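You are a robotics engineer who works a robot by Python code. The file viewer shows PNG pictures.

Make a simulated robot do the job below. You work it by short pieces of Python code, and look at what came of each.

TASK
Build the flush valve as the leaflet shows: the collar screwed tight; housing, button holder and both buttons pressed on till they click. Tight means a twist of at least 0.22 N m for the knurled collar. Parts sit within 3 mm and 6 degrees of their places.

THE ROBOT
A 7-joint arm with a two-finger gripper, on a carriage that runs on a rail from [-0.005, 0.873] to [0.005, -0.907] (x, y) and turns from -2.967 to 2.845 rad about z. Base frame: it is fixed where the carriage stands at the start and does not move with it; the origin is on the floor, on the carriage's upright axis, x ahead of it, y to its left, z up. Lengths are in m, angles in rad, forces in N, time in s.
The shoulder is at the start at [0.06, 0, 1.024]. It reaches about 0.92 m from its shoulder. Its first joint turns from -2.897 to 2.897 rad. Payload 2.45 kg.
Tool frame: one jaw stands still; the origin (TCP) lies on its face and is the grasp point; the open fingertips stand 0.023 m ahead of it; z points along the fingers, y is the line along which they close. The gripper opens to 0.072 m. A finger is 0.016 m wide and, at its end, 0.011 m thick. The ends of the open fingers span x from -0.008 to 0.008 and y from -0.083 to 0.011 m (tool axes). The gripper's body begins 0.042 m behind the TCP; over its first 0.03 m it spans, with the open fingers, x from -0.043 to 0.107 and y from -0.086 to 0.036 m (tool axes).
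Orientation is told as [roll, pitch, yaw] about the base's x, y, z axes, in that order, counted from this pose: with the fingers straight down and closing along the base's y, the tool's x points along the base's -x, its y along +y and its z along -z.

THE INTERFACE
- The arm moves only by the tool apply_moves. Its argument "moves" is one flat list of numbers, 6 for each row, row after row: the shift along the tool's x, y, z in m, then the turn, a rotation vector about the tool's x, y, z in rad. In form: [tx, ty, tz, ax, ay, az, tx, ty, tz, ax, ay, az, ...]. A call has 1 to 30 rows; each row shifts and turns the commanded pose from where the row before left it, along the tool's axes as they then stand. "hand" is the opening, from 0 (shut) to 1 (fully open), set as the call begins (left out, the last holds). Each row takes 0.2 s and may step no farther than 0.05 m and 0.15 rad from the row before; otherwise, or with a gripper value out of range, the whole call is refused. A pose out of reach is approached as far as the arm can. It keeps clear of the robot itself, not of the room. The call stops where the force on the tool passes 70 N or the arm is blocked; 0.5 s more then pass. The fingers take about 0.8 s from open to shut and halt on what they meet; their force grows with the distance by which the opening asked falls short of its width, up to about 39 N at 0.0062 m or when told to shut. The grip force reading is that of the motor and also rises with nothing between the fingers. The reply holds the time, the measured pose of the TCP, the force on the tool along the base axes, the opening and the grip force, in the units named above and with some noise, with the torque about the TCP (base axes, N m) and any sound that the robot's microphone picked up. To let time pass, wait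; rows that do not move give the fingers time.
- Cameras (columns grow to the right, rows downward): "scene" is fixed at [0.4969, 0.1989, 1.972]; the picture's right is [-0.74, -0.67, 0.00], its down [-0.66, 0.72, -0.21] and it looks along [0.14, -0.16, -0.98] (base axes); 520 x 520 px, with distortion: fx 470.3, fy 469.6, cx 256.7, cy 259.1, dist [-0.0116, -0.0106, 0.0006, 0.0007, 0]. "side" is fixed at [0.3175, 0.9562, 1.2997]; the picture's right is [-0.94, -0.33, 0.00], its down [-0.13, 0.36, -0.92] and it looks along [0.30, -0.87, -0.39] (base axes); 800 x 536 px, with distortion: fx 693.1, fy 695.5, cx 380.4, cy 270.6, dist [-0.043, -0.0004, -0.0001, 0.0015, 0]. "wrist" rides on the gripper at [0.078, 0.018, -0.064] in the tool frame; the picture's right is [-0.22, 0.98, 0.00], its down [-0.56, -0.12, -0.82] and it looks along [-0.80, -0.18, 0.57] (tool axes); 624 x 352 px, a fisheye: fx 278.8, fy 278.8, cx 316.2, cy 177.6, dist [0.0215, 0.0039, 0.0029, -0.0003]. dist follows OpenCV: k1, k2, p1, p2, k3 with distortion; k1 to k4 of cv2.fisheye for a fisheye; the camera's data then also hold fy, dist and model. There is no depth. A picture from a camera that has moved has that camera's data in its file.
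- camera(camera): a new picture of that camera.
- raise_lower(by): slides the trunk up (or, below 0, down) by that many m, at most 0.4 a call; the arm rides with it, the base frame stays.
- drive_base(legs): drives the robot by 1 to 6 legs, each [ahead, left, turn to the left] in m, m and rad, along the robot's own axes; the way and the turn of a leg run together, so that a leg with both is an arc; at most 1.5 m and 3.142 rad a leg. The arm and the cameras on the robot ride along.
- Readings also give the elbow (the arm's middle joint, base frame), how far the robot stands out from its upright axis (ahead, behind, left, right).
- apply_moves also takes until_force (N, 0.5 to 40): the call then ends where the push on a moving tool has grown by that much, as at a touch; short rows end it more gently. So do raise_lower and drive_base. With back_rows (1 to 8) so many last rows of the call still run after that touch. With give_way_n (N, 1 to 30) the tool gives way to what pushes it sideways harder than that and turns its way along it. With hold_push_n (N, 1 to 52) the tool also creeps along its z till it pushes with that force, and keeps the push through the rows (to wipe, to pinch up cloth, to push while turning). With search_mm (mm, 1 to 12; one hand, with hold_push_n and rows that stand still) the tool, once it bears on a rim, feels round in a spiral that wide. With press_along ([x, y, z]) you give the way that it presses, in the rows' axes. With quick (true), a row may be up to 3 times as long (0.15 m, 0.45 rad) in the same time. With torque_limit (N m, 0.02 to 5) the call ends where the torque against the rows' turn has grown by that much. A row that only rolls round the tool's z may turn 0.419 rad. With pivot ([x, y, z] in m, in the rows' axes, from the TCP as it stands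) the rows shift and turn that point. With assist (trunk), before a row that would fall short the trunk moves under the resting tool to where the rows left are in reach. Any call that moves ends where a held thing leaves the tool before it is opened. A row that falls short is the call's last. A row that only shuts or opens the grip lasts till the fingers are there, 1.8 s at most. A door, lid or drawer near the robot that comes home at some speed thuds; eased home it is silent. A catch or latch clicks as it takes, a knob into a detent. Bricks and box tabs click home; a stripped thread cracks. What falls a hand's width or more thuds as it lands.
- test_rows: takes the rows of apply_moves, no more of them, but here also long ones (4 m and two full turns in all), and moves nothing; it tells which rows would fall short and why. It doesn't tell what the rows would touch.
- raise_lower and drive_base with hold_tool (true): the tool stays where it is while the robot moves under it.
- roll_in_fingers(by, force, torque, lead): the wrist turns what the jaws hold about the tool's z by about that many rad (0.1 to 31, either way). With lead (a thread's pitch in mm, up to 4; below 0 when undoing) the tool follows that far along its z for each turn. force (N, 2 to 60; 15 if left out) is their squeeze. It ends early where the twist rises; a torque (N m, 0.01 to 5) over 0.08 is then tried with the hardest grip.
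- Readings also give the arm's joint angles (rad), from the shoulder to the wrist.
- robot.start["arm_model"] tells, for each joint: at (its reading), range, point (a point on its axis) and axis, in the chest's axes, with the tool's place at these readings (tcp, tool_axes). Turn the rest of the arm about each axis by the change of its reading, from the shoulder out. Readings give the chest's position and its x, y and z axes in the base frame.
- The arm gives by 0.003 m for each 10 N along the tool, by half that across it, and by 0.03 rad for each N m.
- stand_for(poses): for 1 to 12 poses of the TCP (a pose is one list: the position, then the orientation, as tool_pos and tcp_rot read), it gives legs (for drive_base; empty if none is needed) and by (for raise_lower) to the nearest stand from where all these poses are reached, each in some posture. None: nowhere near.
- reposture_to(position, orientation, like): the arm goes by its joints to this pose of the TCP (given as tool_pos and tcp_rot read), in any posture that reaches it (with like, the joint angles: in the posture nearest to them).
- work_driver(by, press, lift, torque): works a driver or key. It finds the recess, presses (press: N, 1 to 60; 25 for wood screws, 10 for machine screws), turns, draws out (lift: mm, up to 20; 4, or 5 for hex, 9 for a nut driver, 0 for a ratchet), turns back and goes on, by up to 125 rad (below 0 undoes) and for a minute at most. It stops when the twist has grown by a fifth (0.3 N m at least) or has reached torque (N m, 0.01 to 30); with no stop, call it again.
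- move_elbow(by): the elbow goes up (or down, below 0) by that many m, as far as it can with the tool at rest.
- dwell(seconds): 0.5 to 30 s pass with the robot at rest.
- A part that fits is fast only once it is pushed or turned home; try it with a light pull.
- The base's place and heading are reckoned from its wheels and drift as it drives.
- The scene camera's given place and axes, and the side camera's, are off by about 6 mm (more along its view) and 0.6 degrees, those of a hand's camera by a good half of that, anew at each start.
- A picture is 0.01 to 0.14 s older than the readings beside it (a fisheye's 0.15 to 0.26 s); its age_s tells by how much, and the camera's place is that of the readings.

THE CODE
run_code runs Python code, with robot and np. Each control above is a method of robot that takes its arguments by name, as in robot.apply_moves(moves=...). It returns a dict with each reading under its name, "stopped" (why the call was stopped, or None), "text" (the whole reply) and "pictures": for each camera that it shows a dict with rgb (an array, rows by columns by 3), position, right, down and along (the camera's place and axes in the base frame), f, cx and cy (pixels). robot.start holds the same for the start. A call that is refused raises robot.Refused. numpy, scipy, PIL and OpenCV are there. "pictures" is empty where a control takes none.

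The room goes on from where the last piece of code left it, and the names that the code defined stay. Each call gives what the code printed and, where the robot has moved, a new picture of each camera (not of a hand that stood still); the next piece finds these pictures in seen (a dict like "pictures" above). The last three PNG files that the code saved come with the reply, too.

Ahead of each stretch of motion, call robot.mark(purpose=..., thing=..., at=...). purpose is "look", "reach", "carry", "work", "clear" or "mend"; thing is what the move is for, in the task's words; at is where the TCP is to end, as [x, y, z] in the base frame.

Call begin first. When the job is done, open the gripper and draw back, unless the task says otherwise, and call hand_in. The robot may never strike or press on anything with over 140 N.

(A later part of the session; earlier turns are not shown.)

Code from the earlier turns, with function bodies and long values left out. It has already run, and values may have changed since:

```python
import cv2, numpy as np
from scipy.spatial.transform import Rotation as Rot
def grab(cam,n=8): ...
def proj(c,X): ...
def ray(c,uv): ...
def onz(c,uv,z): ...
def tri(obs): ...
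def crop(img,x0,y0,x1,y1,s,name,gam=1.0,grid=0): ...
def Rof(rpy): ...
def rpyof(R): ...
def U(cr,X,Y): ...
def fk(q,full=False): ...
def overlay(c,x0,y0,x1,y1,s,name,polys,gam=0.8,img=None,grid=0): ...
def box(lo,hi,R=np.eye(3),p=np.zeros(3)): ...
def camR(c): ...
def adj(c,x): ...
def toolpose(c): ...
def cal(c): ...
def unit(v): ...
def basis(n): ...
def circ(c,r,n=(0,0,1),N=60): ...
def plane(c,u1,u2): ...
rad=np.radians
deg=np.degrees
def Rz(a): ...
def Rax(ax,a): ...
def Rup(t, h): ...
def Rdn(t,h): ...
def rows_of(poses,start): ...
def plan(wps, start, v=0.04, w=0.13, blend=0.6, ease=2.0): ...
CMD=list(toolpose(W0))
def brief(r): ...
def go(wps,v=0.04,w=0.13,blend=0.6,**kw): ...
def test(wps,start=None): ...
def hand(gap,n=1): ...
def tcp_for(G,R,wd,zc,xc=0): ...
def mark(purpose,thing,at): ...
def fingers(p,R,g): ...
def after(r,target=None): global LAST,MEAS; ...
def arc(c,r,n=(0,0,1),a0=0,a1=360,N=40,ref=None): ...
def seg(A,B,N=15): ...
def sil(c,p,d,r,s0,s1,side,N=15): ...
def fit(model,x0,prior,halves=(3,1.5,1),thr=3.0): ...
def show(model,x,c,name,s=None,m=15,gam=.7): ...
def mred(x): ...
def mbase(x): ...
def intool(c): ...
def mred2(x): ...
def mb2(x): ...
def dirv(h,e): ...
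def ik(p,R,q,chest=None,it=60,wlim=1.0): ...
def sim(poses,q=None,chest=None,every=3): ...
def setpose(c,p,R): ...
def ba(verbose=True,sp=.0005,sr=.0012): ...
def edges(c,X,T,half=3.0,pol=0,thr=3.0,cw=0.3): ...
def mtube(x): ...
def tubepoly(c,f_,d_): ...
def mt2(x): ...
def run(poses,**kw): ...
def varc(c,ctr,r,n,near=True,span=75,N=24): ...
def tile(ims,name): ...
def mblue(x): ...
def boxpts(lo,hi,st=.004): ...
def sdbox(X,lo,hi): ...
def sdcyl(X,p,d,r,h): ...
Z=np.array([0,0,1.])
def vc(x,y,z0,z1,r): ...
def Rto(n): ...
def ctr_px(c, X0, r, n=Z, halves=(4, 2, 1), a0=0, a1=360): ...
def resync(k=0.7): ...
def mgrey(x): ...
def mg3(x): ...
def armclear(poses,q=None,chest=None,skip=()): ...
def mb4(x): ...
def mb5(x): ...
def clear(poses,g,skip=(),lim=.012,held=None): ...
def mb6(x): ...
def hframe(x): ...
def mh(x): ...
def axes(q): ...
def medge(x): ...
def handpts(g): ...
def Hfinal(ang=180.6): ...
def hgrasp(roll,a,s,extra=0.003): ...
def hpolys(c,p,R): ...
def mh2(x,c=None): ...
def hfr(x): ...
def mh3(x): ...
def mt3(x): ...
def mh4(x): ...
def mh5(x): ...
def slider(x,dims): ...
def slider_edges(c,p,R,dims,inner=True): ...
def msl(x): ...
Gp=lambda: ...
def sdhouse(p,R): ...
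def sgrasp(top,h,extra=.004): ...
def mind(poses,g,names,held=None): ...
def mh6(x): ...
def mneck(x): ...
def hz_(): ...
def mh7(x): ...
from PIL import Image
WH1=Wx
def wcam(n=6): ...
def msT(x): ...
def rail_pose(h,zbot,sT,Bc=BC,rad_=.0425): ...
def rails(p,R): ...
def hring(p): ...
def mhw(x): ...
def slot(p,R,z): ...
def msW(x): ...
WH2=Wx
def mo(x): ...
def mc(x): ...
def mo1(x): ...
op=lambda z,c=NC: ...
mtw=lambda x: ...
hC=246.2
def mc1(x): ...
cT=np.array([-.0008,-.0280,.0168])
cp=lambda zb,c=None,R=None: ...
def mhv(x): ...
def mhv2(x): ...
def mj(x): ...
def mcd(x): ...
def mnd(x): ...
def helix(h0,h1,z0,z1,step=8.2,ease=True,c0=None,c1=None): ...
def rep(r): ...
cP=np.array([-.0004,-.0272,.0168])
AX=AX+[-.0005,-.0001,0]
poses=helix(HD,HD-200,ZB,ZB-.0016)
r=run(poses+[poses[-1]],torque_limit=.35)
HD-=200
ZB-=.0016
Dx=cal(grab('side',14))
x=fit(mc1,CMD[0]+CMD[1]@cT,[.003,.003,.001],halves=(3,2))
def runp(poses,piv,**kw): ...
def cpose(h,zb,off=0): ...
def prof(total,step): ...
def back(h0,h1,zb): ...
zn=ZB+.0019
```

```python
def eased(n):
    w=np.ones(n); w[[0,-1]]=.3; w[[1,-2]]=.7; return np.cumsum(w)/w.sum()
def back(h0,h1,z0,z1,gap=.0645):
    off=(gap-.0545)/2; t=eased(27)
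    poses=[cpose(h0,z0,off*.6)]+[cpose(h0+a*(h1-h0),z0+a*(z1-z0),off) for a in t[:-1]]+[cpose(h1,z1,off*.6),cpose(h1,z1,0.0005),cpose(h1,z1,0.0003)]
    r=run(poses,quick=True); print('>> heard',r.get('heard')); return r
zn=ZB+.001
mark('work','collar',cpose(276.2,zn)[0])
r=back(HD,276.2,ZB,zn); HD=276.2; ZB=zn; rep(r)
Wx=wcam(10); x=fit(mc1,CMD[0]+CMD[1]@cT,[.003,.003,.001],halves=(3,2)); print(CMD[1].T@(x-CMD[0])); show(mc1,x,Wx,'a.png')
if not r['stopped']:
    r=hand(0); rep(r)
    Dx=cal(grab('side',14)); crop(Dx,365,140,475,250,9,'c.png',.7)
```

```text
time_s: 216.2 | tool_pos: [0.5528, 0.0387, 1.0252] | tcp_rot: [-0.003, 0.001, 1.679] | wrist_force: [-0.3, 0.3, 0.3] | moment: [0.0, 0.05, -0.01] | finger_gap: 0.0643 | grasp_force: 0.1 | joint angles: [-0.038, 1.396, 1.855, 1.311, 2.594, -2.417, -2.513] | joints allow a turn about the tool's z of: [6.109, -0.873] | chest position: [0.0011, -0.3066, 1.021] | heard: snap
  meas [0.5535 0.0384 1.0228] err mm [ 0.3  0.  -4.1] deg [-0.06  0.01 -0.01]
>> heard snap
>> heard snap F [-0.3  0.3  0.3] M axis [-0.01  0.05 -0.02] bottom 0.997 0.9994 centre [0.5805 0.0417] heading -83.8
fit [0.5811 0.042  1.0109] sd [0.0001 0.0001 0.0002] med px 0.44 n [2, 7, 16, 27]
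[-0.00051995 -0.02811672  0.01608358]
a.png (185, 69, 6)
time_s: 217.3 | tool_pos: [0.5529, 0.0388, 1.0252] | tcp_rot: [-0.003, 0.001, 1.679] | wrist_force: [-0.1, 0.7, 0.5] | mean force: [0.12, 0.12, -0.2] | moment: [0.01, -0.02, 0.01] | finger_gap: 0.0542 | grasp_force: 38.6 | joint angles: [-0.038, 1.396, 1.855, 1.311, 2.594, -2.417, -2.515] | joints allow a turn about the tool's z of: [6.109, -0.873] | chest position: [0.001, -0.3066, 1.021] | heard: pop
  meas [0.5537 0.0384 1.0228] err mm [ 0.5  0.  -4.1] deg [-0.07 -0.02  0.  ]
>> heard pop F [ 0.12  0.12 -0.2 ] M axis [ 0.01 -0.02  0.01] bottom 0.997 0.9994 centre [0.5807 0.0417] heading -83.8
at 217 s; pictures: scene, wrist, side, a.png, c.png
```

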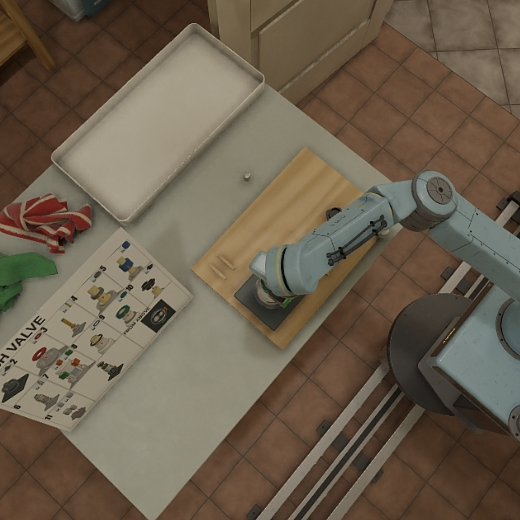

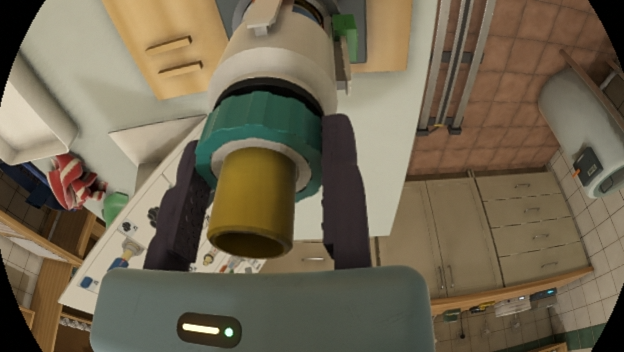

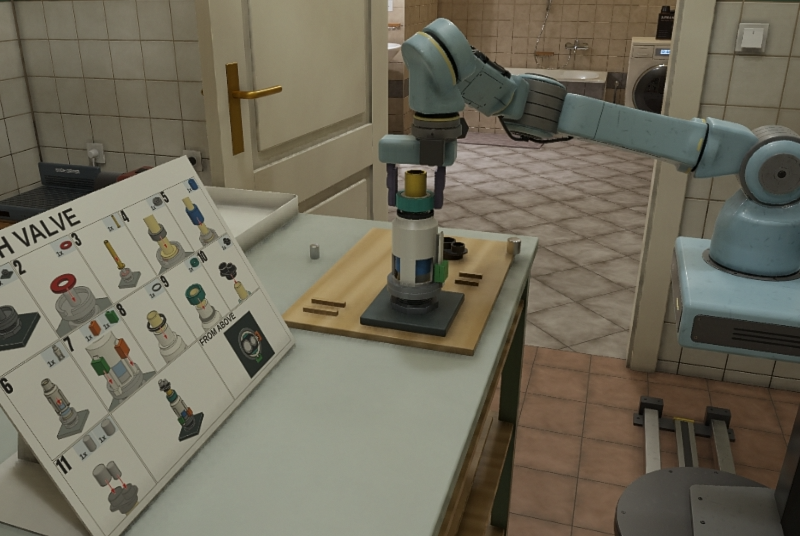

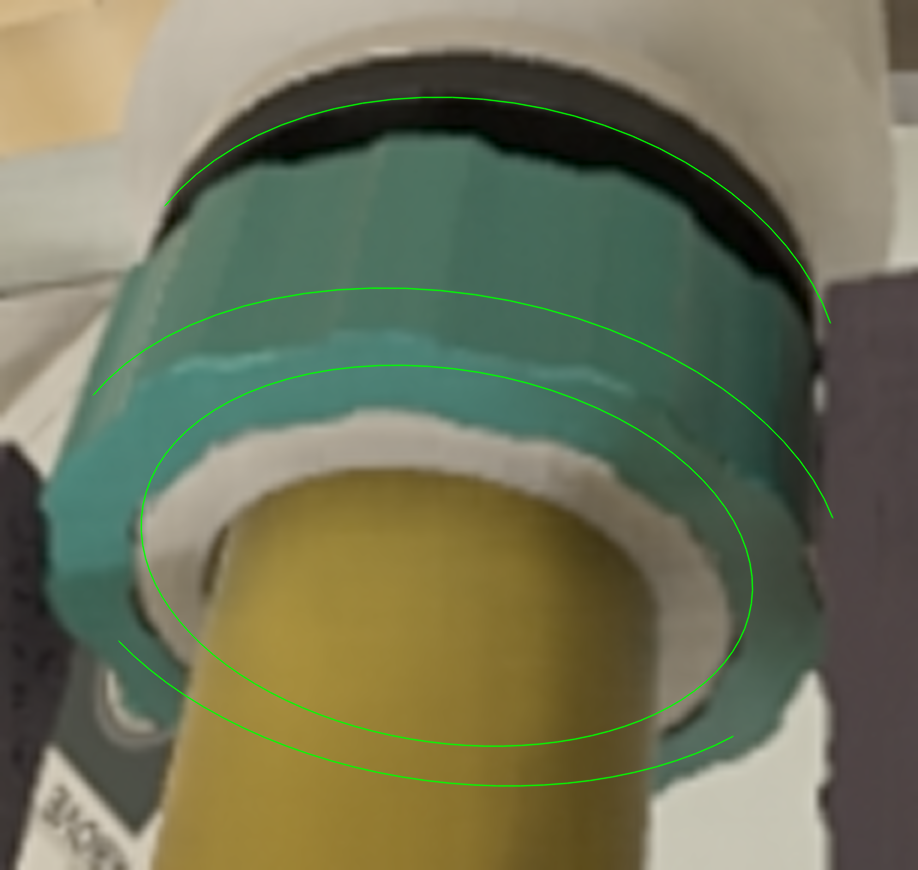

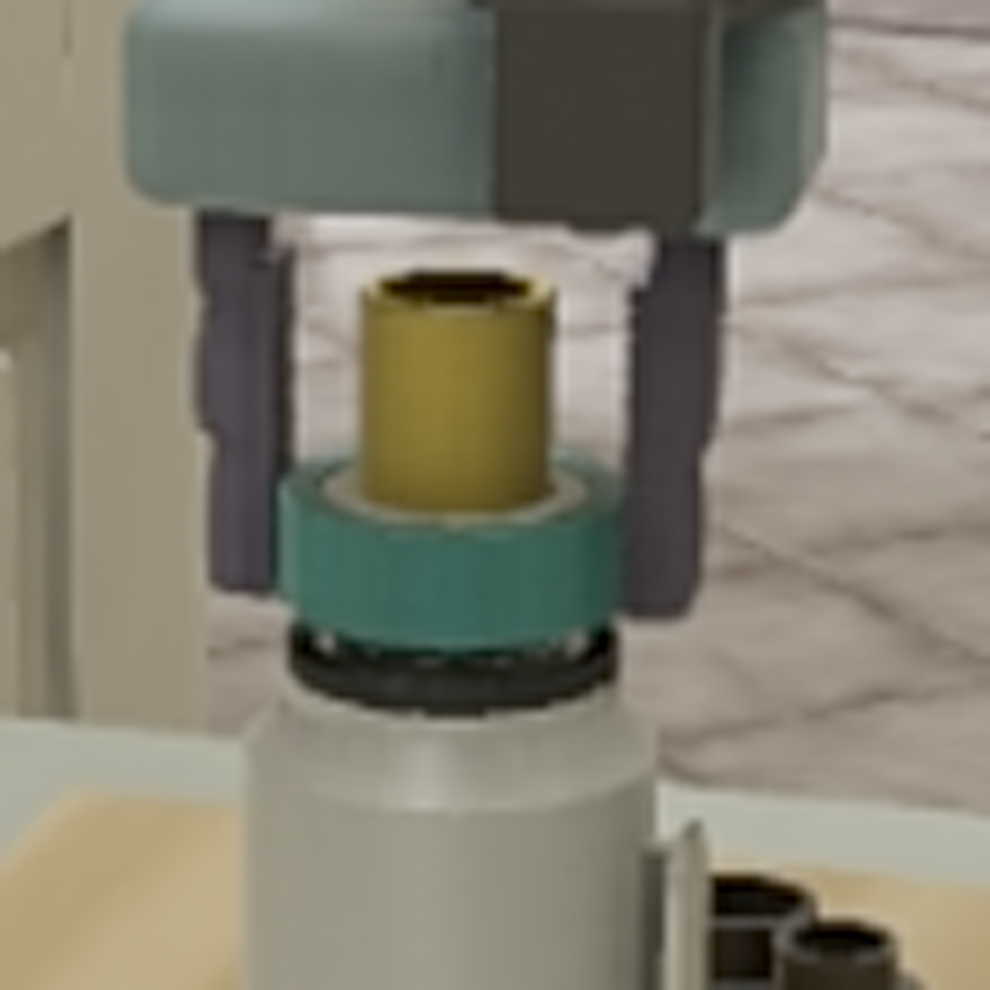

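```python
def stroke(h0,h1,z0,pre=.001,**kw):
    t=eased(30); z1=z0-pre-.0025*(h0-h1)/360
    poses=[cpose(h0+a*(h1-h0),z0-pre*min(1,a*20)-.0025*(h0-h1)/360*a) for a in t]
    mark('work','collar',poses[-1][0]); r=run(poses,quick=True,**kw); rep(r); return r,z1
def collar_z(name='c.png'):
    global Dx
    Dx=cal(grab('side',14)); crop(Dx,375,160,465,250,11,name,.7)
    zs=np.arange(.985,1.03,.0002); X=np.array([[.58+.0277*np.cos(rad(a)),.0413+.0277*np.sin(rad(a)),z] for z in zs for a in range(80,131,5)])
    uv=proj(Dx,X).astype(np.float32).reshape(len(zs),-1,2); V=cv2.remap(Dx['f32'],uv[...,0],uv[...,1],cv2.INTER_CUBIC).mean(1); g=V[:,1]-V[:,0]; on=zs[g>g.max()/2]
    print('>> teal from',on.min().round(4),'to',on.max().round(4))
collar_z()
r,z1=stroke(HD,-68.8,ZB,torque_limit=.3)
if not r['stopped']: HD=-68.8; ZB=z1
collar_z()
```

```text
>> teal from 1.001 to 1.02
time_s: 223.6 | tool_pos: [0.5551, 0.0322, 1.0214] | tcp_rot: [-0.002, 0.003, 1.936] | wrist_force: [1.0, -2.5, 3.6] | moment: [-0.16, -0.19, -0.05] | finger_gap: 0.0542 | grasp_force: 38.4 | joint angles: [-0.11, 0.881, 0.974, 1.326, 2.871, -1.552, 2.752] | joints allow a turn about the tool's z of: [0.175, -6.283] | chest position: [0.0009, -0.3068, 1.0207]
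  meas [0.5555 0.0322 1.0209] err mm [ 0.3  0.6 -2.6] deg [-0.18 -0.1  -0.31]
>> heard None F [ 1.  -2.5  3.6] M axis [-0.15 -0.08  0.02] bottom 0.9951 0.9956 centre [0.5808 0.0422] heading -69.1
>> teal from 0.9984 to 1.0182
at 224 s; pictures: scene, wrist, side, c.png
```

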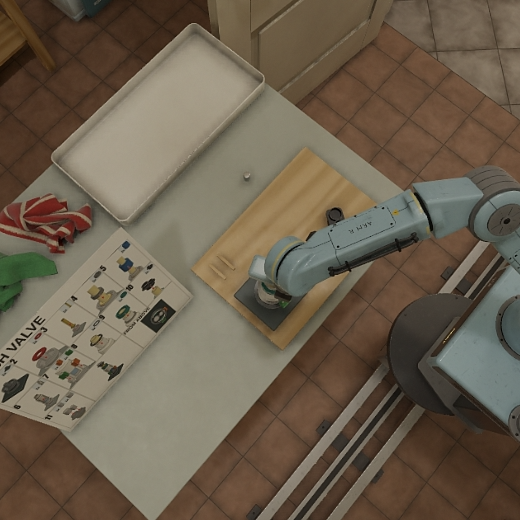

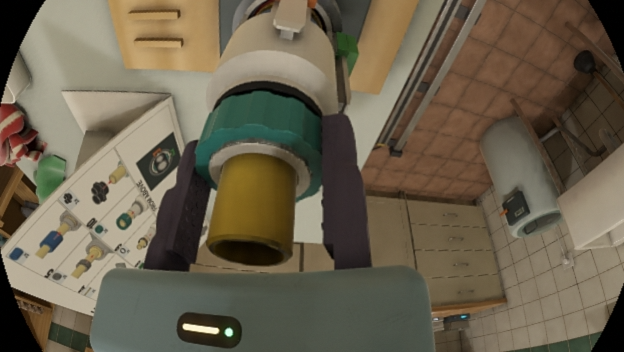

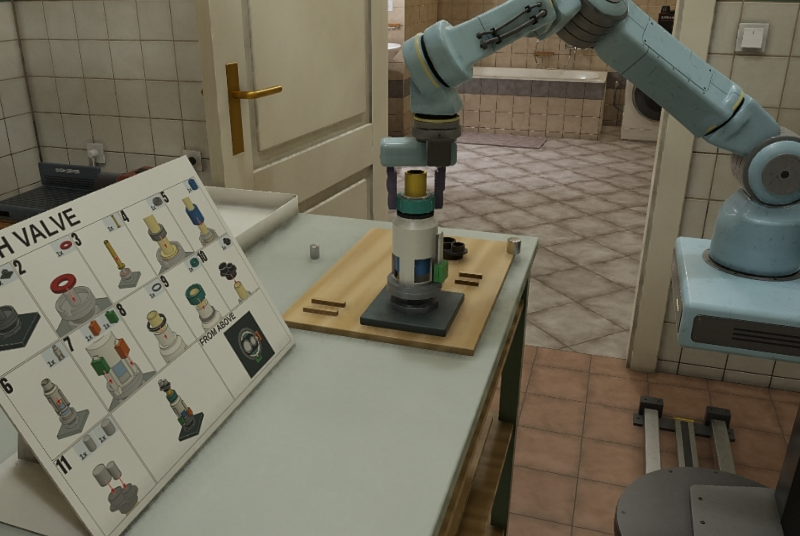

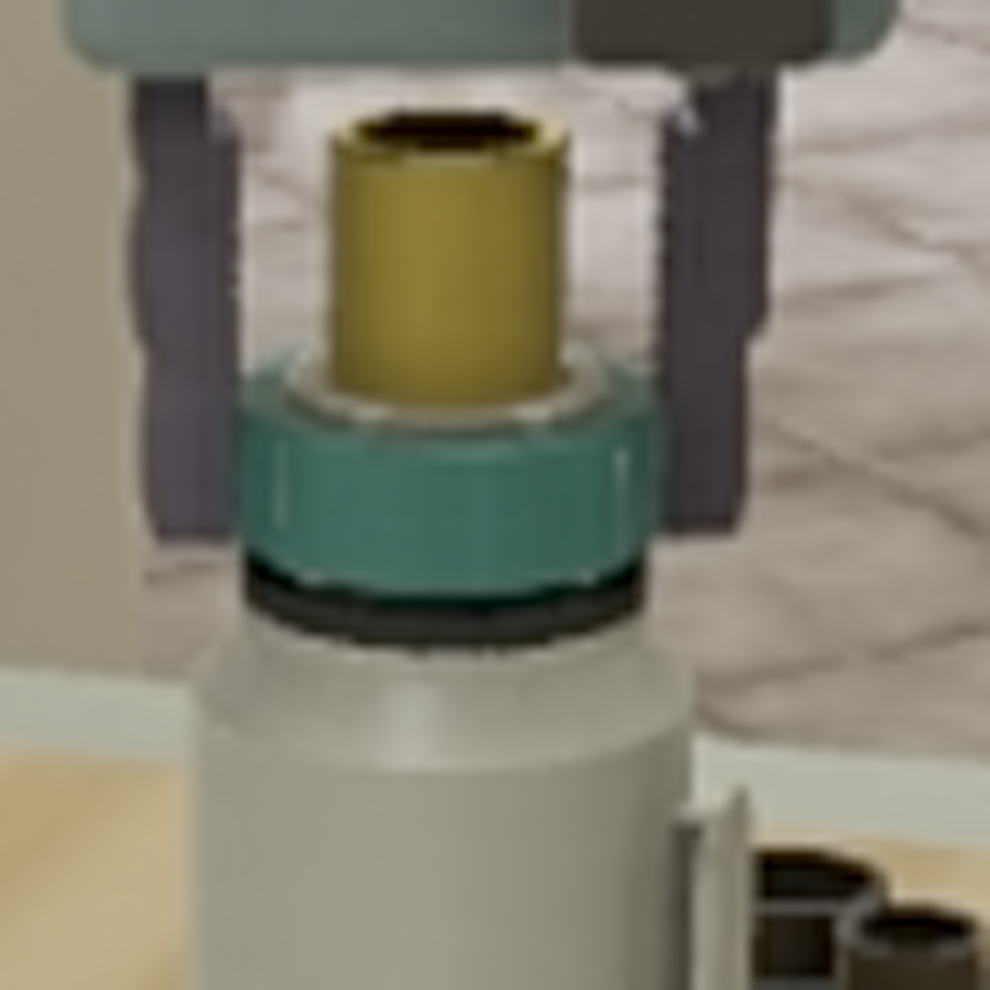

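```python
def regrip(dz,h1=276.2):
    global HD,ZB
    mark('work','collar',cpose(h1,ZB+dz)[0])
    r=hand(.0645); print('>> heard',r.get('heard'))
    r=back(HD,h1,ZB+.001,ZB+dz)
    assert not r['stopped']
    HD=h1; ZB+=dz; r=hand(0); rep(r); return r
r=regrip(.005)
r,z1=stroke(HD,-68.8,ZB,torque_limit=.28)
if not r['stopped']: HD=-68.8; ZB=z1
collar_z()
```

```text
time_s: 224.6 | tool_pos: [0.5547, 0.0324, 1.0213] | tcp_rot: [-0.002, 0.003, 1.936] | wrist_force: [0.0, -1.3, -0.2] | mean force: [-0.03, -0.32, 0.47] | moment: [-0.01, 0.02, 0.0] | finger_gap: 0.0642 | grasp_force: 0.0 | joint angles: [-0.11, 0.88, 0.972, 1.328, 2.871, -1.55, 2.751] | joints allow a turn about the tool's z of: [0.175, -6.283] | chest position: [0.001, -0.3066, 1.0207]
  meas [0.5551 0.0324 1.0208] err mm [-0.1  0.8 -2.8] deg [-0.21 -0.11 -0.31]
>> heard None
time_s: 230.9 | tool_pos: [0.5537, 0.0377, 1.0258] | tcp_rot: [-0.001, -0.003, 1.678] | wrist_force: [-0.2, -0.4, -0.3] | moment: [0.0, -0.01, -0.01] | finger_gap: 0.0642 | grasp_force: 0.0 | joint angles: [-0.044, 1.401, 1.871, 1.304, 2.602, -2.443, -2.498] | joints allow a turn about the tool's z of: [6.109, -0.873] | chest position: [0.001, -0.3066, 1.0206]
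  meas [0.5544 0.0388 1.0256] err mm [ 1.2  0.3 -2.9] deg [ 0.07 -0.08 -0.1 ]
>> heard None
time_s: 232.0 | tool_pos: [0.5537, 0.0377, 1.0256] | tcp_rot: [-0.003, -0.003, 1.678] | wrist_force: [-0.1, 0.2, -0.7] | mean force: [-0.17, -0.01, 0.05] | moment: [0.03, -0.02, -0.01] | finger_gap: 0.0537 | grasp_force: 38.9 | joint angles: [-0.042, 1.403, 1.871, 1.306, 2.599, -2.442, -2.496] | joints allow a turn about the tool's z of: [6.109, -0.873] | chest position: [0.001, -0.3066, 1.0206]
  meas [0.5543 0.0388 1.0254] err mm [ 1.2  0.4 -3.2] deg [ 0.09 -0.2  -0.11]
>> heard None F [-0.17 -0.01  0.05] M axis [ 0.03 -0.02 -0.01] bottom 0.9997 0.9998 centre [0.5814 0.0421] heading -83.9
time_s: 238.4 | tool_pos: [0.5554, 0.031, 1.0219] | tcp_rot: [-0.001, 0.004, 1.942] | wrist_force: [0.6, -1.9, 1.5] | moment: [-0.07, -0.01, 0.01] | finger_gap: 0.0537 | grasp_force: 38.2 | joint angles: [-0.108, 0.888, 0.99, 1.316, 2.868, -1.569, 2.758] | joints allow a turn about the tool's z of: [0.175, -6.283] | chest position: [0.001, -0.3068, 1.0202]
  meas [0.556  0.0328 1.0224] err mm [ 0.7  1.2 -2.7] deg [-0.31 -0.2   0.08]
>> heard None F [ 0.6 -1.9  1.5] M axis [-0.05  0.04  0.06] bottom 0.9967 0.9961 centre [0.5812 0.0429] heading -68.7
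>> teal from 0.9954 to 1.0146
at 238 s; pictures: scene, wrist, side, c.png
```

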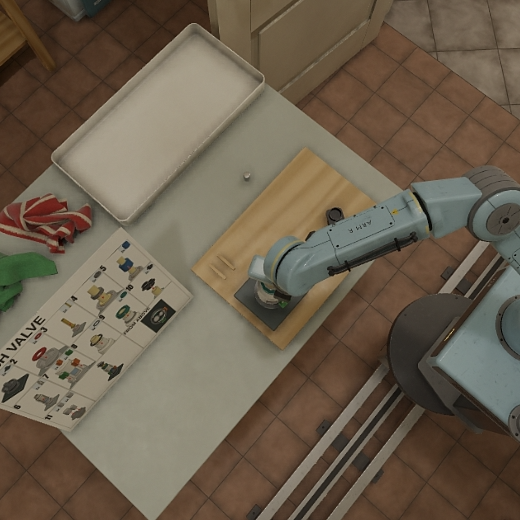

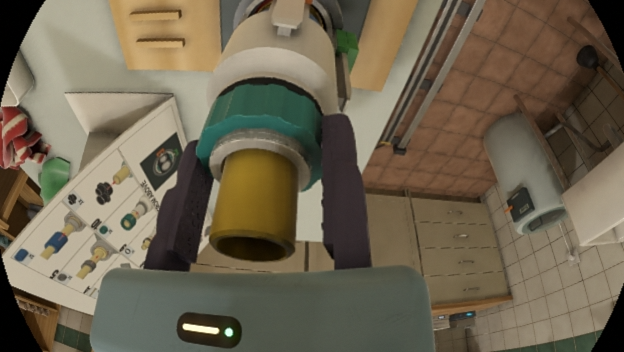

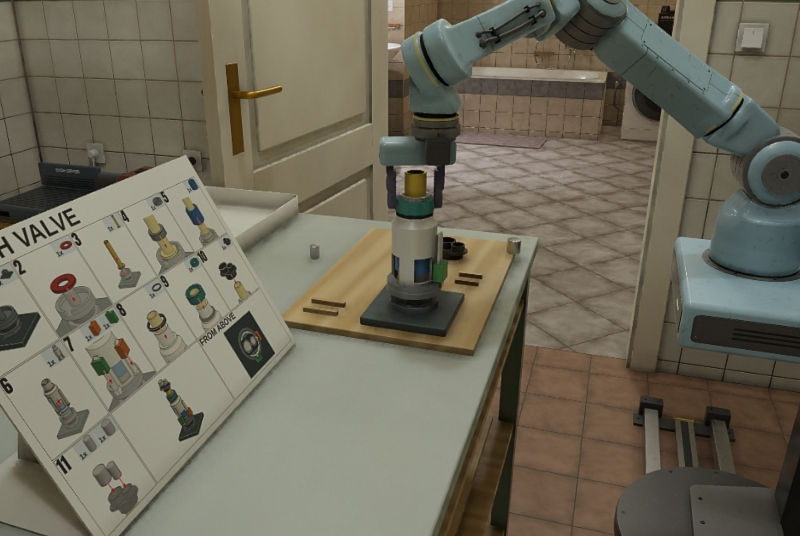

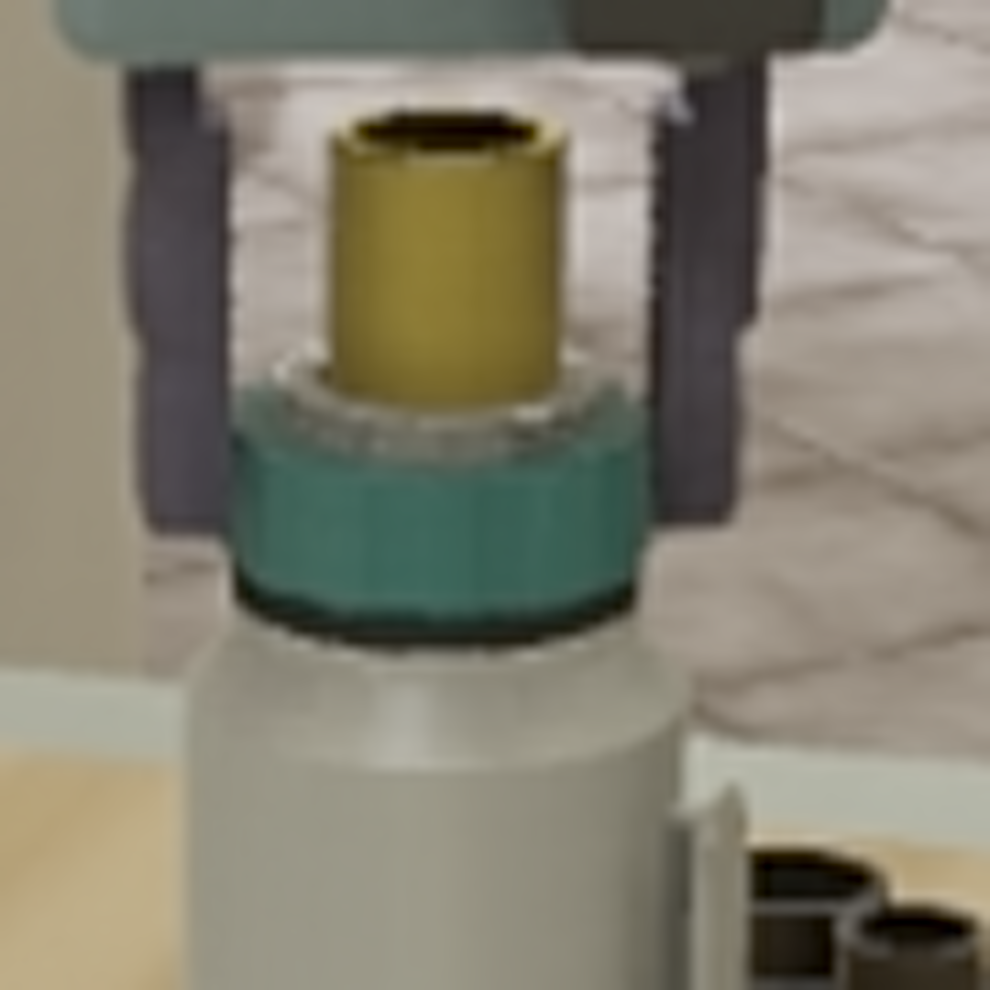

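```python
AX=AX+[-.0007,-.0007,0]
r=regrip(-.001)
poses=helix(HD,HD-200,ZB-.0008,ZB-.0008-.00167)
mark('work','collar',poses[-1][0])
r=run(poses,torque_limit=.22); rep(r)
if not r['stopped']: HD-=200; ZB-=.00247
collar_z()
```

```text
time_s: 238.9 | tool_pos: [0.5551, 0.0312, 1.0219] | tcp_rot: [-0.001, 0.005, 1.942] | wrist_force: [-0.5, 0.6, 0.2] | mean force: [-0.36, -0.67, 0.21] | moment: [0.03, 0.01, 0.01] | finger_gap: 0.0646 | grasp_force: 0.0 | joint angles: [-0.11, 0.887, 0.99, 1.316, 2.868, -1.571, 2.758] | joints allow a turn about the tool's z of: [0.175, -6.283] | chest position: [0.001, -0.3066, 1.0203]
  meas [0.5556 0.033  1.0224] err mm [ 0.4  1.4 -2.7] deg [-0.38 -0.18  0.1 ]
>> heard None
time_s: 245.2 | tool_pos: [0.5529, 0.0382, 1.0214] | tcp_rot: [-0.003, -0.001, 1.682] | wrist_force: [-0.7, -0.3, 0.0] | moment: [-0.02, 0.03, 0.0] | finger_gap: 0.0646 | grasp_force: 0.1 | joint angles: [-0.044, 1.421, 1.885, 1.314, 2.594, -2.459, -2.482] | joints allow a turn about the tool's z of: [6.109, -0.873] | chest position: [0.001, -0.3067, 1.0209]
  meas [0.5538 0.0389 1.0209] err mm [ 1.3  1.2 -3.2] deg [ 0.01 -0.09  0.07]
>> heard None
time_s: 246.3 | tool_pos: [0.5531, 0.0382, 1.0213] | tcp_rot: [-0.004, -0.001, 1.682] | wrist_force: [0.2, 0.0, 0.0] | mean force: [0.01, 0.03, -0.07] | moment: [0.0, -0.03, 0.02] | finger_gap: 0.0545 | grasp_force: 39.0 | joint angles: [-0.044, 1.421, 1.885, 1.314, 2.594, -2.459, -2.482] | joints allow a turn about the tool's z of: [6.109, -0.873] | chest position: [0.001, -0.3066, 1.0209]
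  meas [0.5538 0.039  1.0209] err mm [ 1.4  1.3 -3.2] deg [ 0.   -0.14  0.06]
>> heard None F [ 0.01  0.03 -0.07] M axis [-0.   -0.03  0.02] bottom 0.9952 0.9955 centre [0.5809 0.0424] heading -83.7
time_s: 249.6 | tool_pos: [0.5806, 0.0689, 1.0214] | tcp_rot: [-0.002, -0.004, -0.027] | wrist_force: [-0.2, 0.1, 0.0] | moment: [0.05, -0.04, 0.01] | finger_gap: 0.0545 | grasp_force: 38.1 | joint angles: [-0.134, 1.189, 1.438, 1.091, 2.63, -2.005, -1.246] | joints allow a turn about the tool's z of: [4.538, -2.443] | chest position: [0.001, -0.3066, 1.0208] | stopped in row 15: the torque grew by the amount asked; the commanded pose is now the measured one
  meas [0.5808 0.0693 1.0206] err mm [-25.4  34.3  -1.1] deg [ -0.08   0.05 102.3 ]
  STOP: stopped in row 15: the torque grew by the amount asked; the commanded pose is now the measured one [0.5808 0.0693 1.0206]
>> heard None F [-0.2  0.1  0. ] M axis [ 0.05 -0.04  0.02] bottom 0.9948 0.9956 centre [0.5805 0.0421] heading 178.5
>> teal from 0.9946 to 1.0126
at 250 s; pictures: scene, wrist, side, c.png
```

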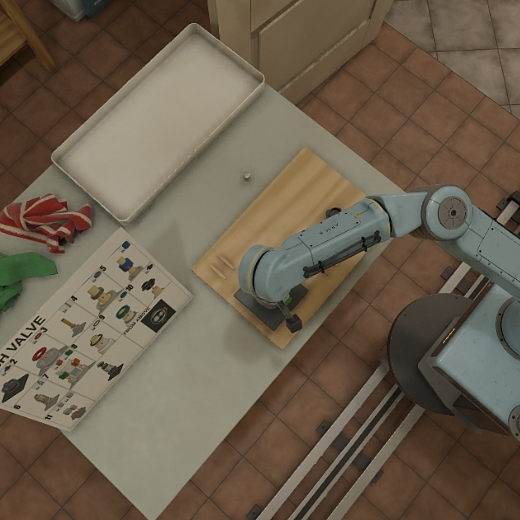

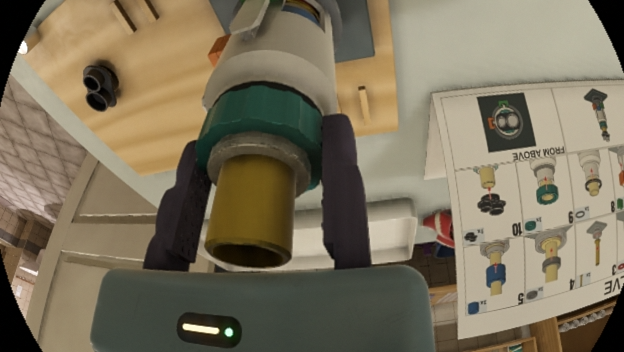

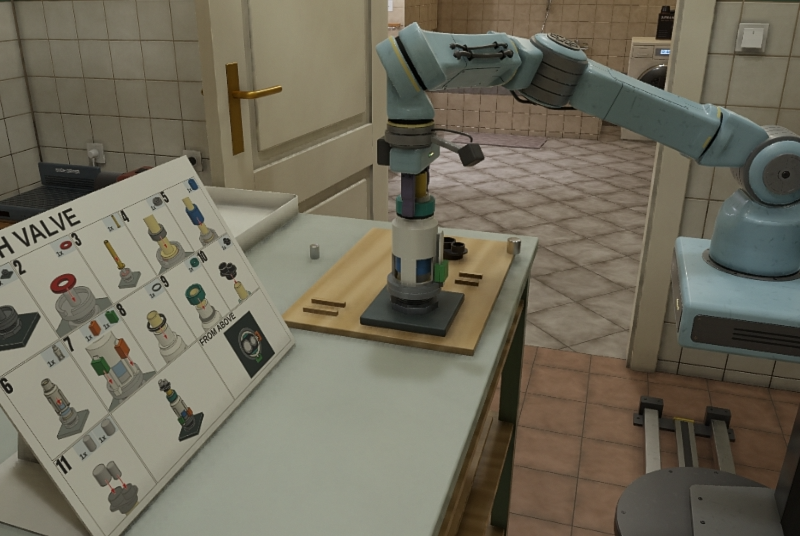

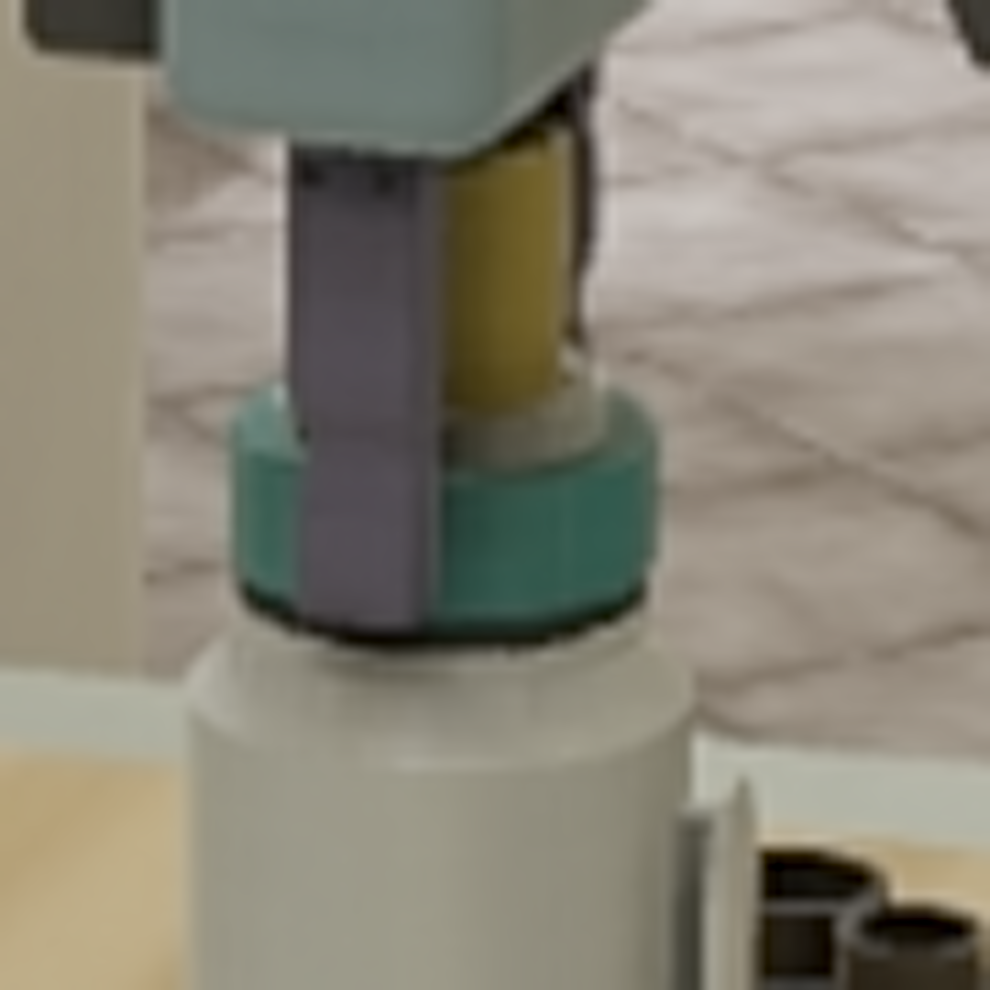

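```python
def turnby(a,n=2,hold=2):
    c=CMD[0]+CMD[1]@cP; o=[]
    for i in range(1,n+1):
        R=Rz(-a*i/n)@CMD[1]; o.append((c-Z*.003*a*i/n/360-R@cP,R))
    return o+[o[-1]]*hold
def axtorque(r):
    F=np.array(r.get('mean force',r['wrist_force'])); return (np.array(r['moment'])+np.cross(-CMD[1]@cP,F))[2]
tot=0
for i in range(4):
    r=run(turnby(2.0)); rep(r); tot+=2; T_=axtorque(r); print('>>>',tot,round(T_,3))
    if T_>.3 or r['stopped']: break
Wt=wcam(10); crop(Wt,180,0,380,210,5,'a.png',.7);
```

```text
time_s: 250.4 | tool_pos: [0.5811, 0.0685, 1.0214] | tcp_rot: [-0.001, -0.002, -0.061] | wrist_force: [0.7, 0.7, -0.4] | mean force: [0.09, -0.23, -0.21] | moment: [0.02, 0.01, 0.02] | finger_gap: 0.0545 | grasp_force: 38.1 | joint angles: [-0.134, 1.183, 1.428, 1.091, 2.634, -1.995, -1.218] | joints allow a turn about the tool's z of: [4.363, -2.443] | chest position: [0.001, -0.3066, 1.0208]
  meas [0.5804 0.0678 1.0207] err mm [-1.4 -1.4  0.2] deg [-0.05 -0.09 -0.08]
>> heard None F [ 0.09 -0.23 -0.21] M axis [0.02 0.01 0.02] bottom 0.995 0.9956 centre [0.5791 0.0406] heading 176.4
>>> 2 0.017
time_s: 251.3 | tool_pos: [0.5827, 0.0684, 1.0212] | tcp_rot: [-0.001, -0.003, -0.093] | wrist_force: [0.1, -1.1, 0.4] | mean force: [0.2, -0.36, 0.12] | moment: [-0.05, -0.04, 0.03] | finger_gap: 0.0545 | grasp_force: 38.2 | joint angles: [-0.136, 1.18, 1.417, 1.086, 2.639, -1.988, -1.194] | joints allow a turn about the tool's z of: [4.363, -2.443] | chest position: [0.0011, -0.3067, 1.0208]
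  meas [0.5818 0.0667 1.0202] err mm [-1.  -2.4 -0.3] deg [-0.03 -0.15  0.12]
>> heard None F [ 0.2  -0.36  0.12] M axis [-0.04 -0.04  0.02] bottom 0.9944 0.9954 centre [0.5797 0.0396] heading 174.6
>>> 4 0.024
time_s: 252.4 | tool_pos: [0.5839, 0.0677, 1.0206] | tcp_rot: [-0.006, -0.001, -0.12] | wrist_force: [0.6, 0.2, -0.2] | mean force: [-0.39, -0.35, -0.05] | moment: [0.03, -0.01, 0.25] | finger_gap: 0.0545 | grasp_force: 38.0 | joint angles: [-0.141, 1.176, 1.407, 1.077, 2.648, -1.99, -1.175] | joints allow a turn about the tool's z of: [4.363, -2.443] | chest position: [0.001, -0.3067, 1.0208]
  meas [0.5832 0.068  1.0205] err mm [-0.4 -1.1 -0. ] deg [-0.38  0.04  0.58]
>> heard None F [-0.39 -0.35 -0.05] M axis [ 0.03 -0.02  0.26] bottom 0.9949 0.9948 centre [0.5804 0.0408] heading 173.1
>>> 6 0.259
time_s: 253.3 | tool_pos: [0.5854, 0.0688, 1.0198] | tcp_rot: [-0.01, -0.002, -0.146] | wrist_force: [-0.9, -1.2, 0.2] | mean force: [-1.06, -1.48, 0.25] | moment: [-0.05, 0.01, 0.57] | finger_gap: 0.0545 | grasp_force: 38.5 | joint angles: [-0.147, 1.173, 1.396, 1.068, 2.655, -1.99, -1.157] | joints allow a turn about the tool's z of: [4.363, -2.443] | chest position: [0.001, -0.3068, 1.0208]
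  meas [0.5836 0.0685 1.0196] err mm [-1.  -0.5 -0.9] deg [-0.33  0.08  1.14]
>> heard None F [-1.06 -1.48  0.25] M axis [-0.02 -0.01  0.59] bottom 0.994 0.994 centre [0.58   0.0414] heading 171.6
>>> 8 0.592
at 253 s; pictures: scene, wrist, side, a.png
```

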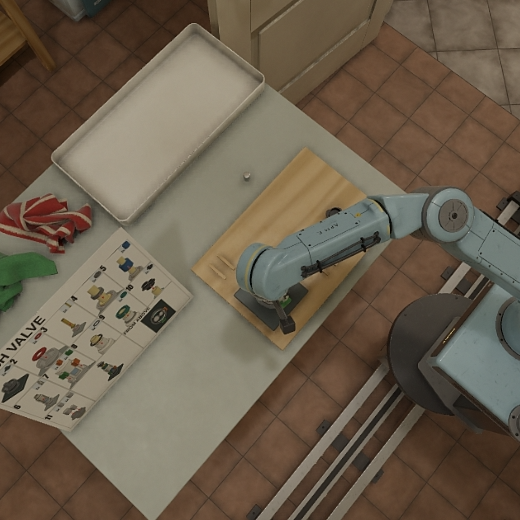

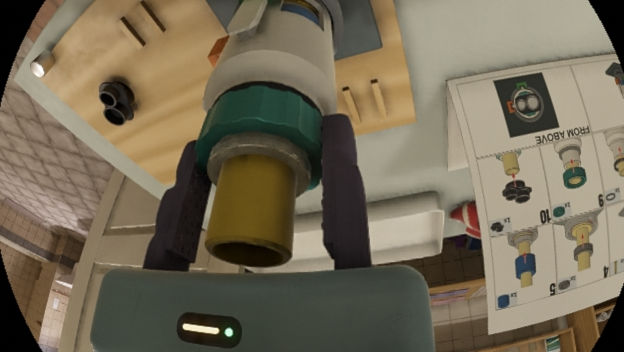

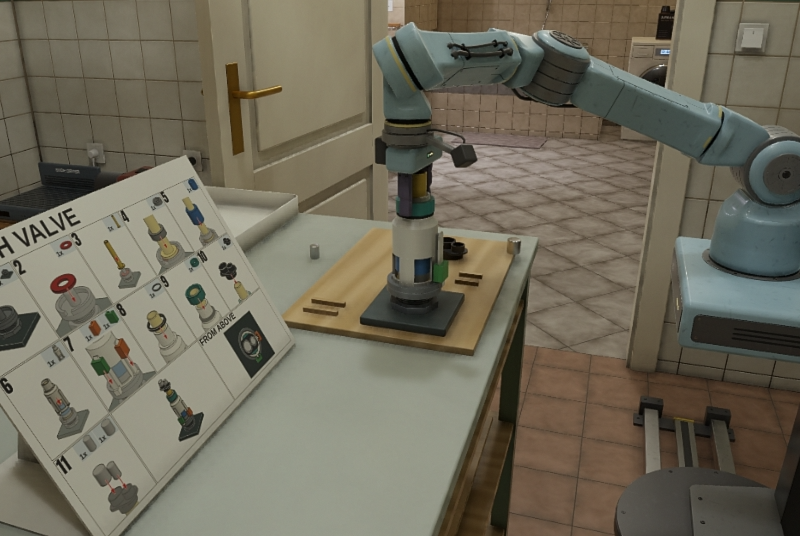

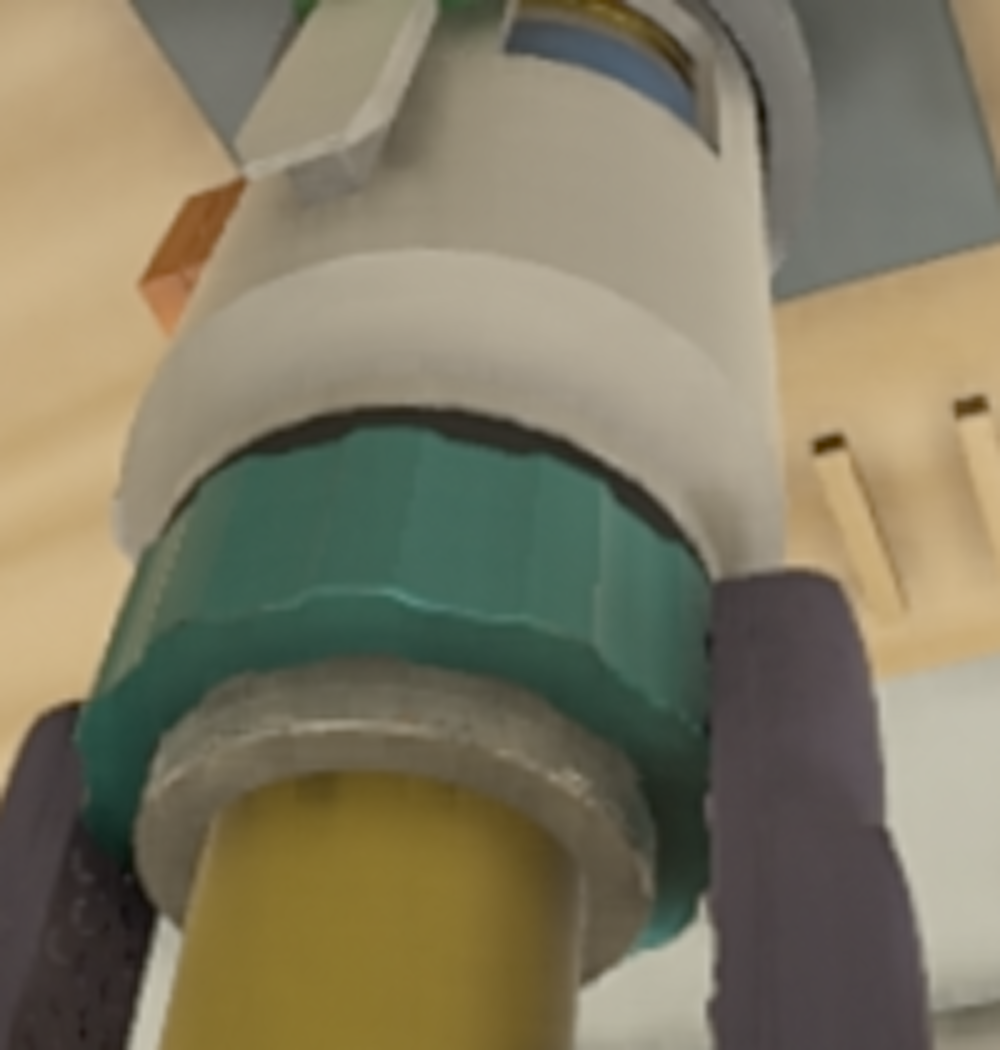

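```python
o=turnby(-2.8,2,0); p1,R1=o[-1]
mark('mend','housing',p1)
r=run(o+[(p1-Z*.003,R1),(p1-Z*.0055,R1),(p1-Z*.0055,R1),(p1-Z*.0055,R1)]); rep(r)
collar_z(); xn=fit(lambda x:[(Dx,sil(Dx,np.r_[x[0],.0413,.883],Z,.0335,.05,.09,-1))],[.58],[.002],halves=(2,1))
```

```text
time_s: 254.6 | tool_pos: [0.5835, 0.0683, 1.0208] | tcp_rot: [-0.003, -0.007, -0.118] | wrist_force: [2.4, 0.9, 10.1] | mean force: [2.32, 1.35, 10.68] | moment: [-0.02, 0.07, 0.1] | finger_gap: 0.0545 | grasp_force: 38.5 | joint angles: [-0.14, 1.175, 1.405, 1.082, 2.641, -1.979, -1.18] | joints allow a turn about the tool's z of: [4.363, -2.443] | chest position: [0.0007, -0.3068, 1.0209] | heard: snap
  meas [0.5828 0.0687 1.0197] err mm [-0.5 -0.5  4.7] deg [-0.1  -0.4  -0.04]
>> heard snap F [ 2.32  1.35 10.68] M axis [0.25 0.08 0.04] bottom 0.994 0.995 centre [0.5801 0.0416] heading 173.3
>> teal from 0.9948 to 1.0124
fit [0.5791] sd [0.0002] med px 0.11 n [15]
at 255 s; pictures: scene, wrist, side, c.png
```

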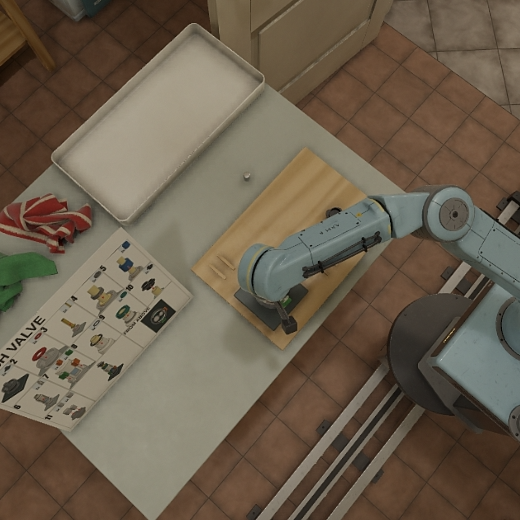

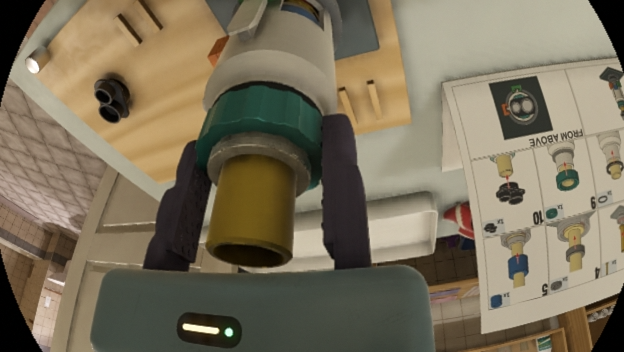

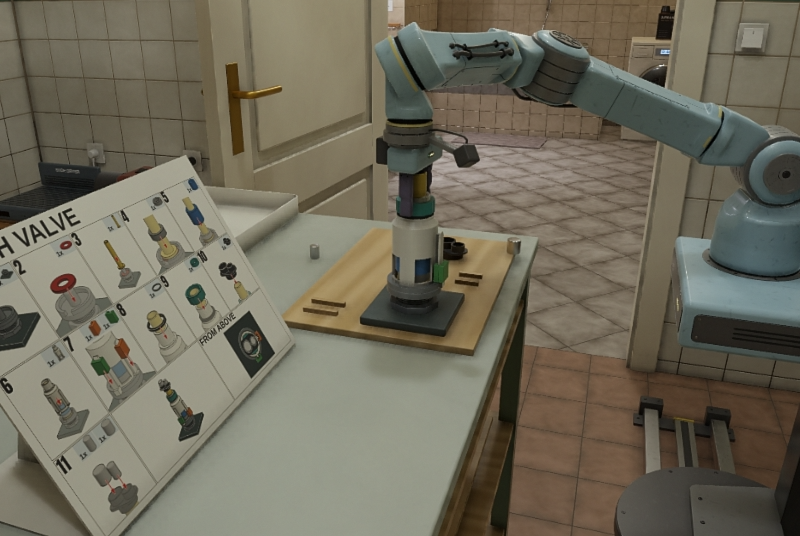

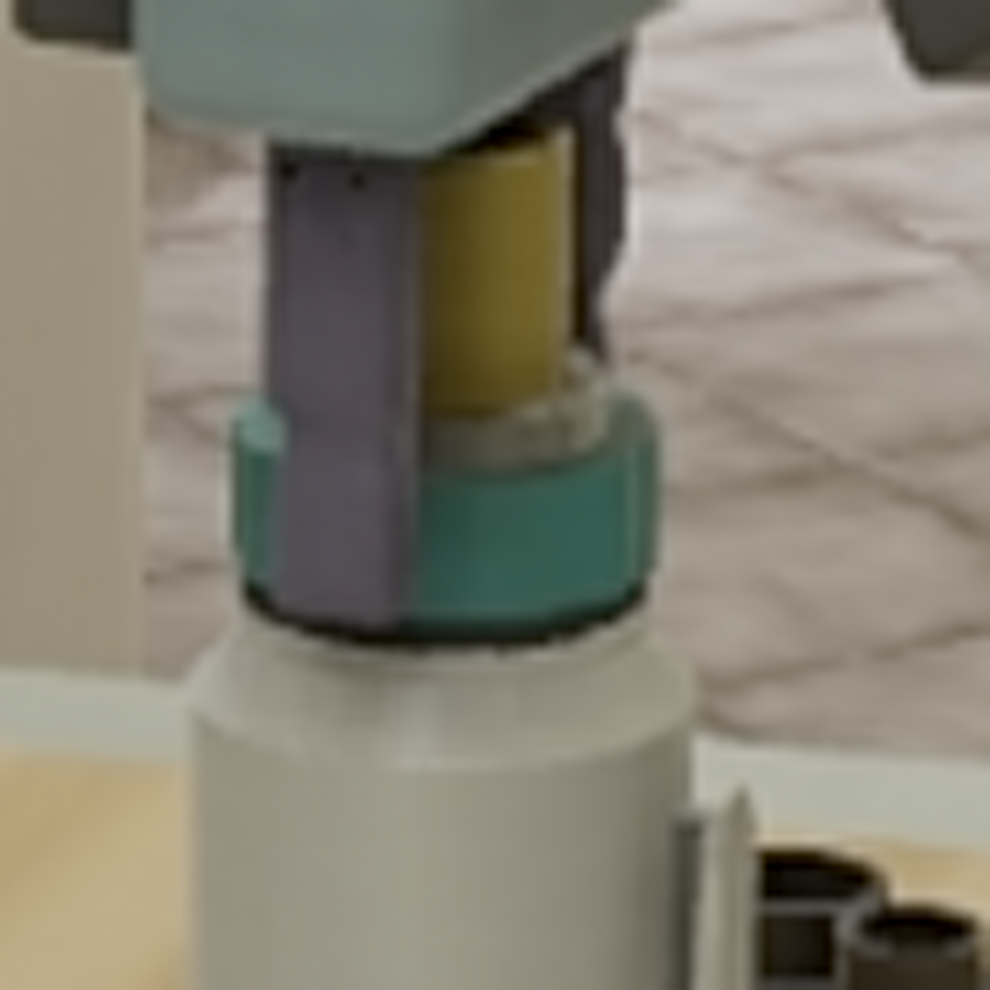

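```python
pz=p1+[.0002,.0001,0]
r=run([(pz-Z*.002,R1),(pz+Z*.0002,R1),(pz+Z*.0002,R1),(pz+Z*.0002,R1)]); rep(r)
Wt=wcam(16); im=crop(Wt,470,65,610,225,7,None,.8); Image.fromarray(im[::-1,::-1]).save('a.png')
a=crop(WH1,450,90,560,230,6,None,.45); b=crop(WH2,85,110,195,250,6,None,.45); Image.fromarray(np.hstack([a,b])).save('b.png')
Sx=cal(grab('scene',10)); Dx=cal(grab('side',20)); crop(Dx,430,220,540,275,11,'c.png',.5);
```

```text
time_s: 255.5 | tool_pos: [0.5829, 0.0684, 1.0215] | tcp_rot: [-0.005, -0.004, -0.12] | wrist_force: [-0.2, -0.1, -0.2] | mean force: [0.05, -0.19, 0.75] | moment: [0.0, -0.02, 0.02] | finger_gap: 0.0545 | grasp_force: 38.7 | joint angles: [-0.141, 1.171, 1.401, 1.079, 2.648, -1.983, -1.18] | joints allow a turn about the tool's z of: [4.363, -2.443] | chest position: [0.001, -0.3066, 1.0208] | heard: pop
  meas [0.5834 0.0688 1.0199] err mm [-0.1 -0.5 -0.9] deg [-0.1  -0.27 -0.27]
>> heard pop F [ 0.05 -0.19  0.75] M axis [ 0.02 -0.02  0.02] bottom 0.9941 0.9957 centre [0.5805 0.0417] heading 173.0
at 256 s; pictures: scene, wrist, side, a.png, b.png, c.png
```

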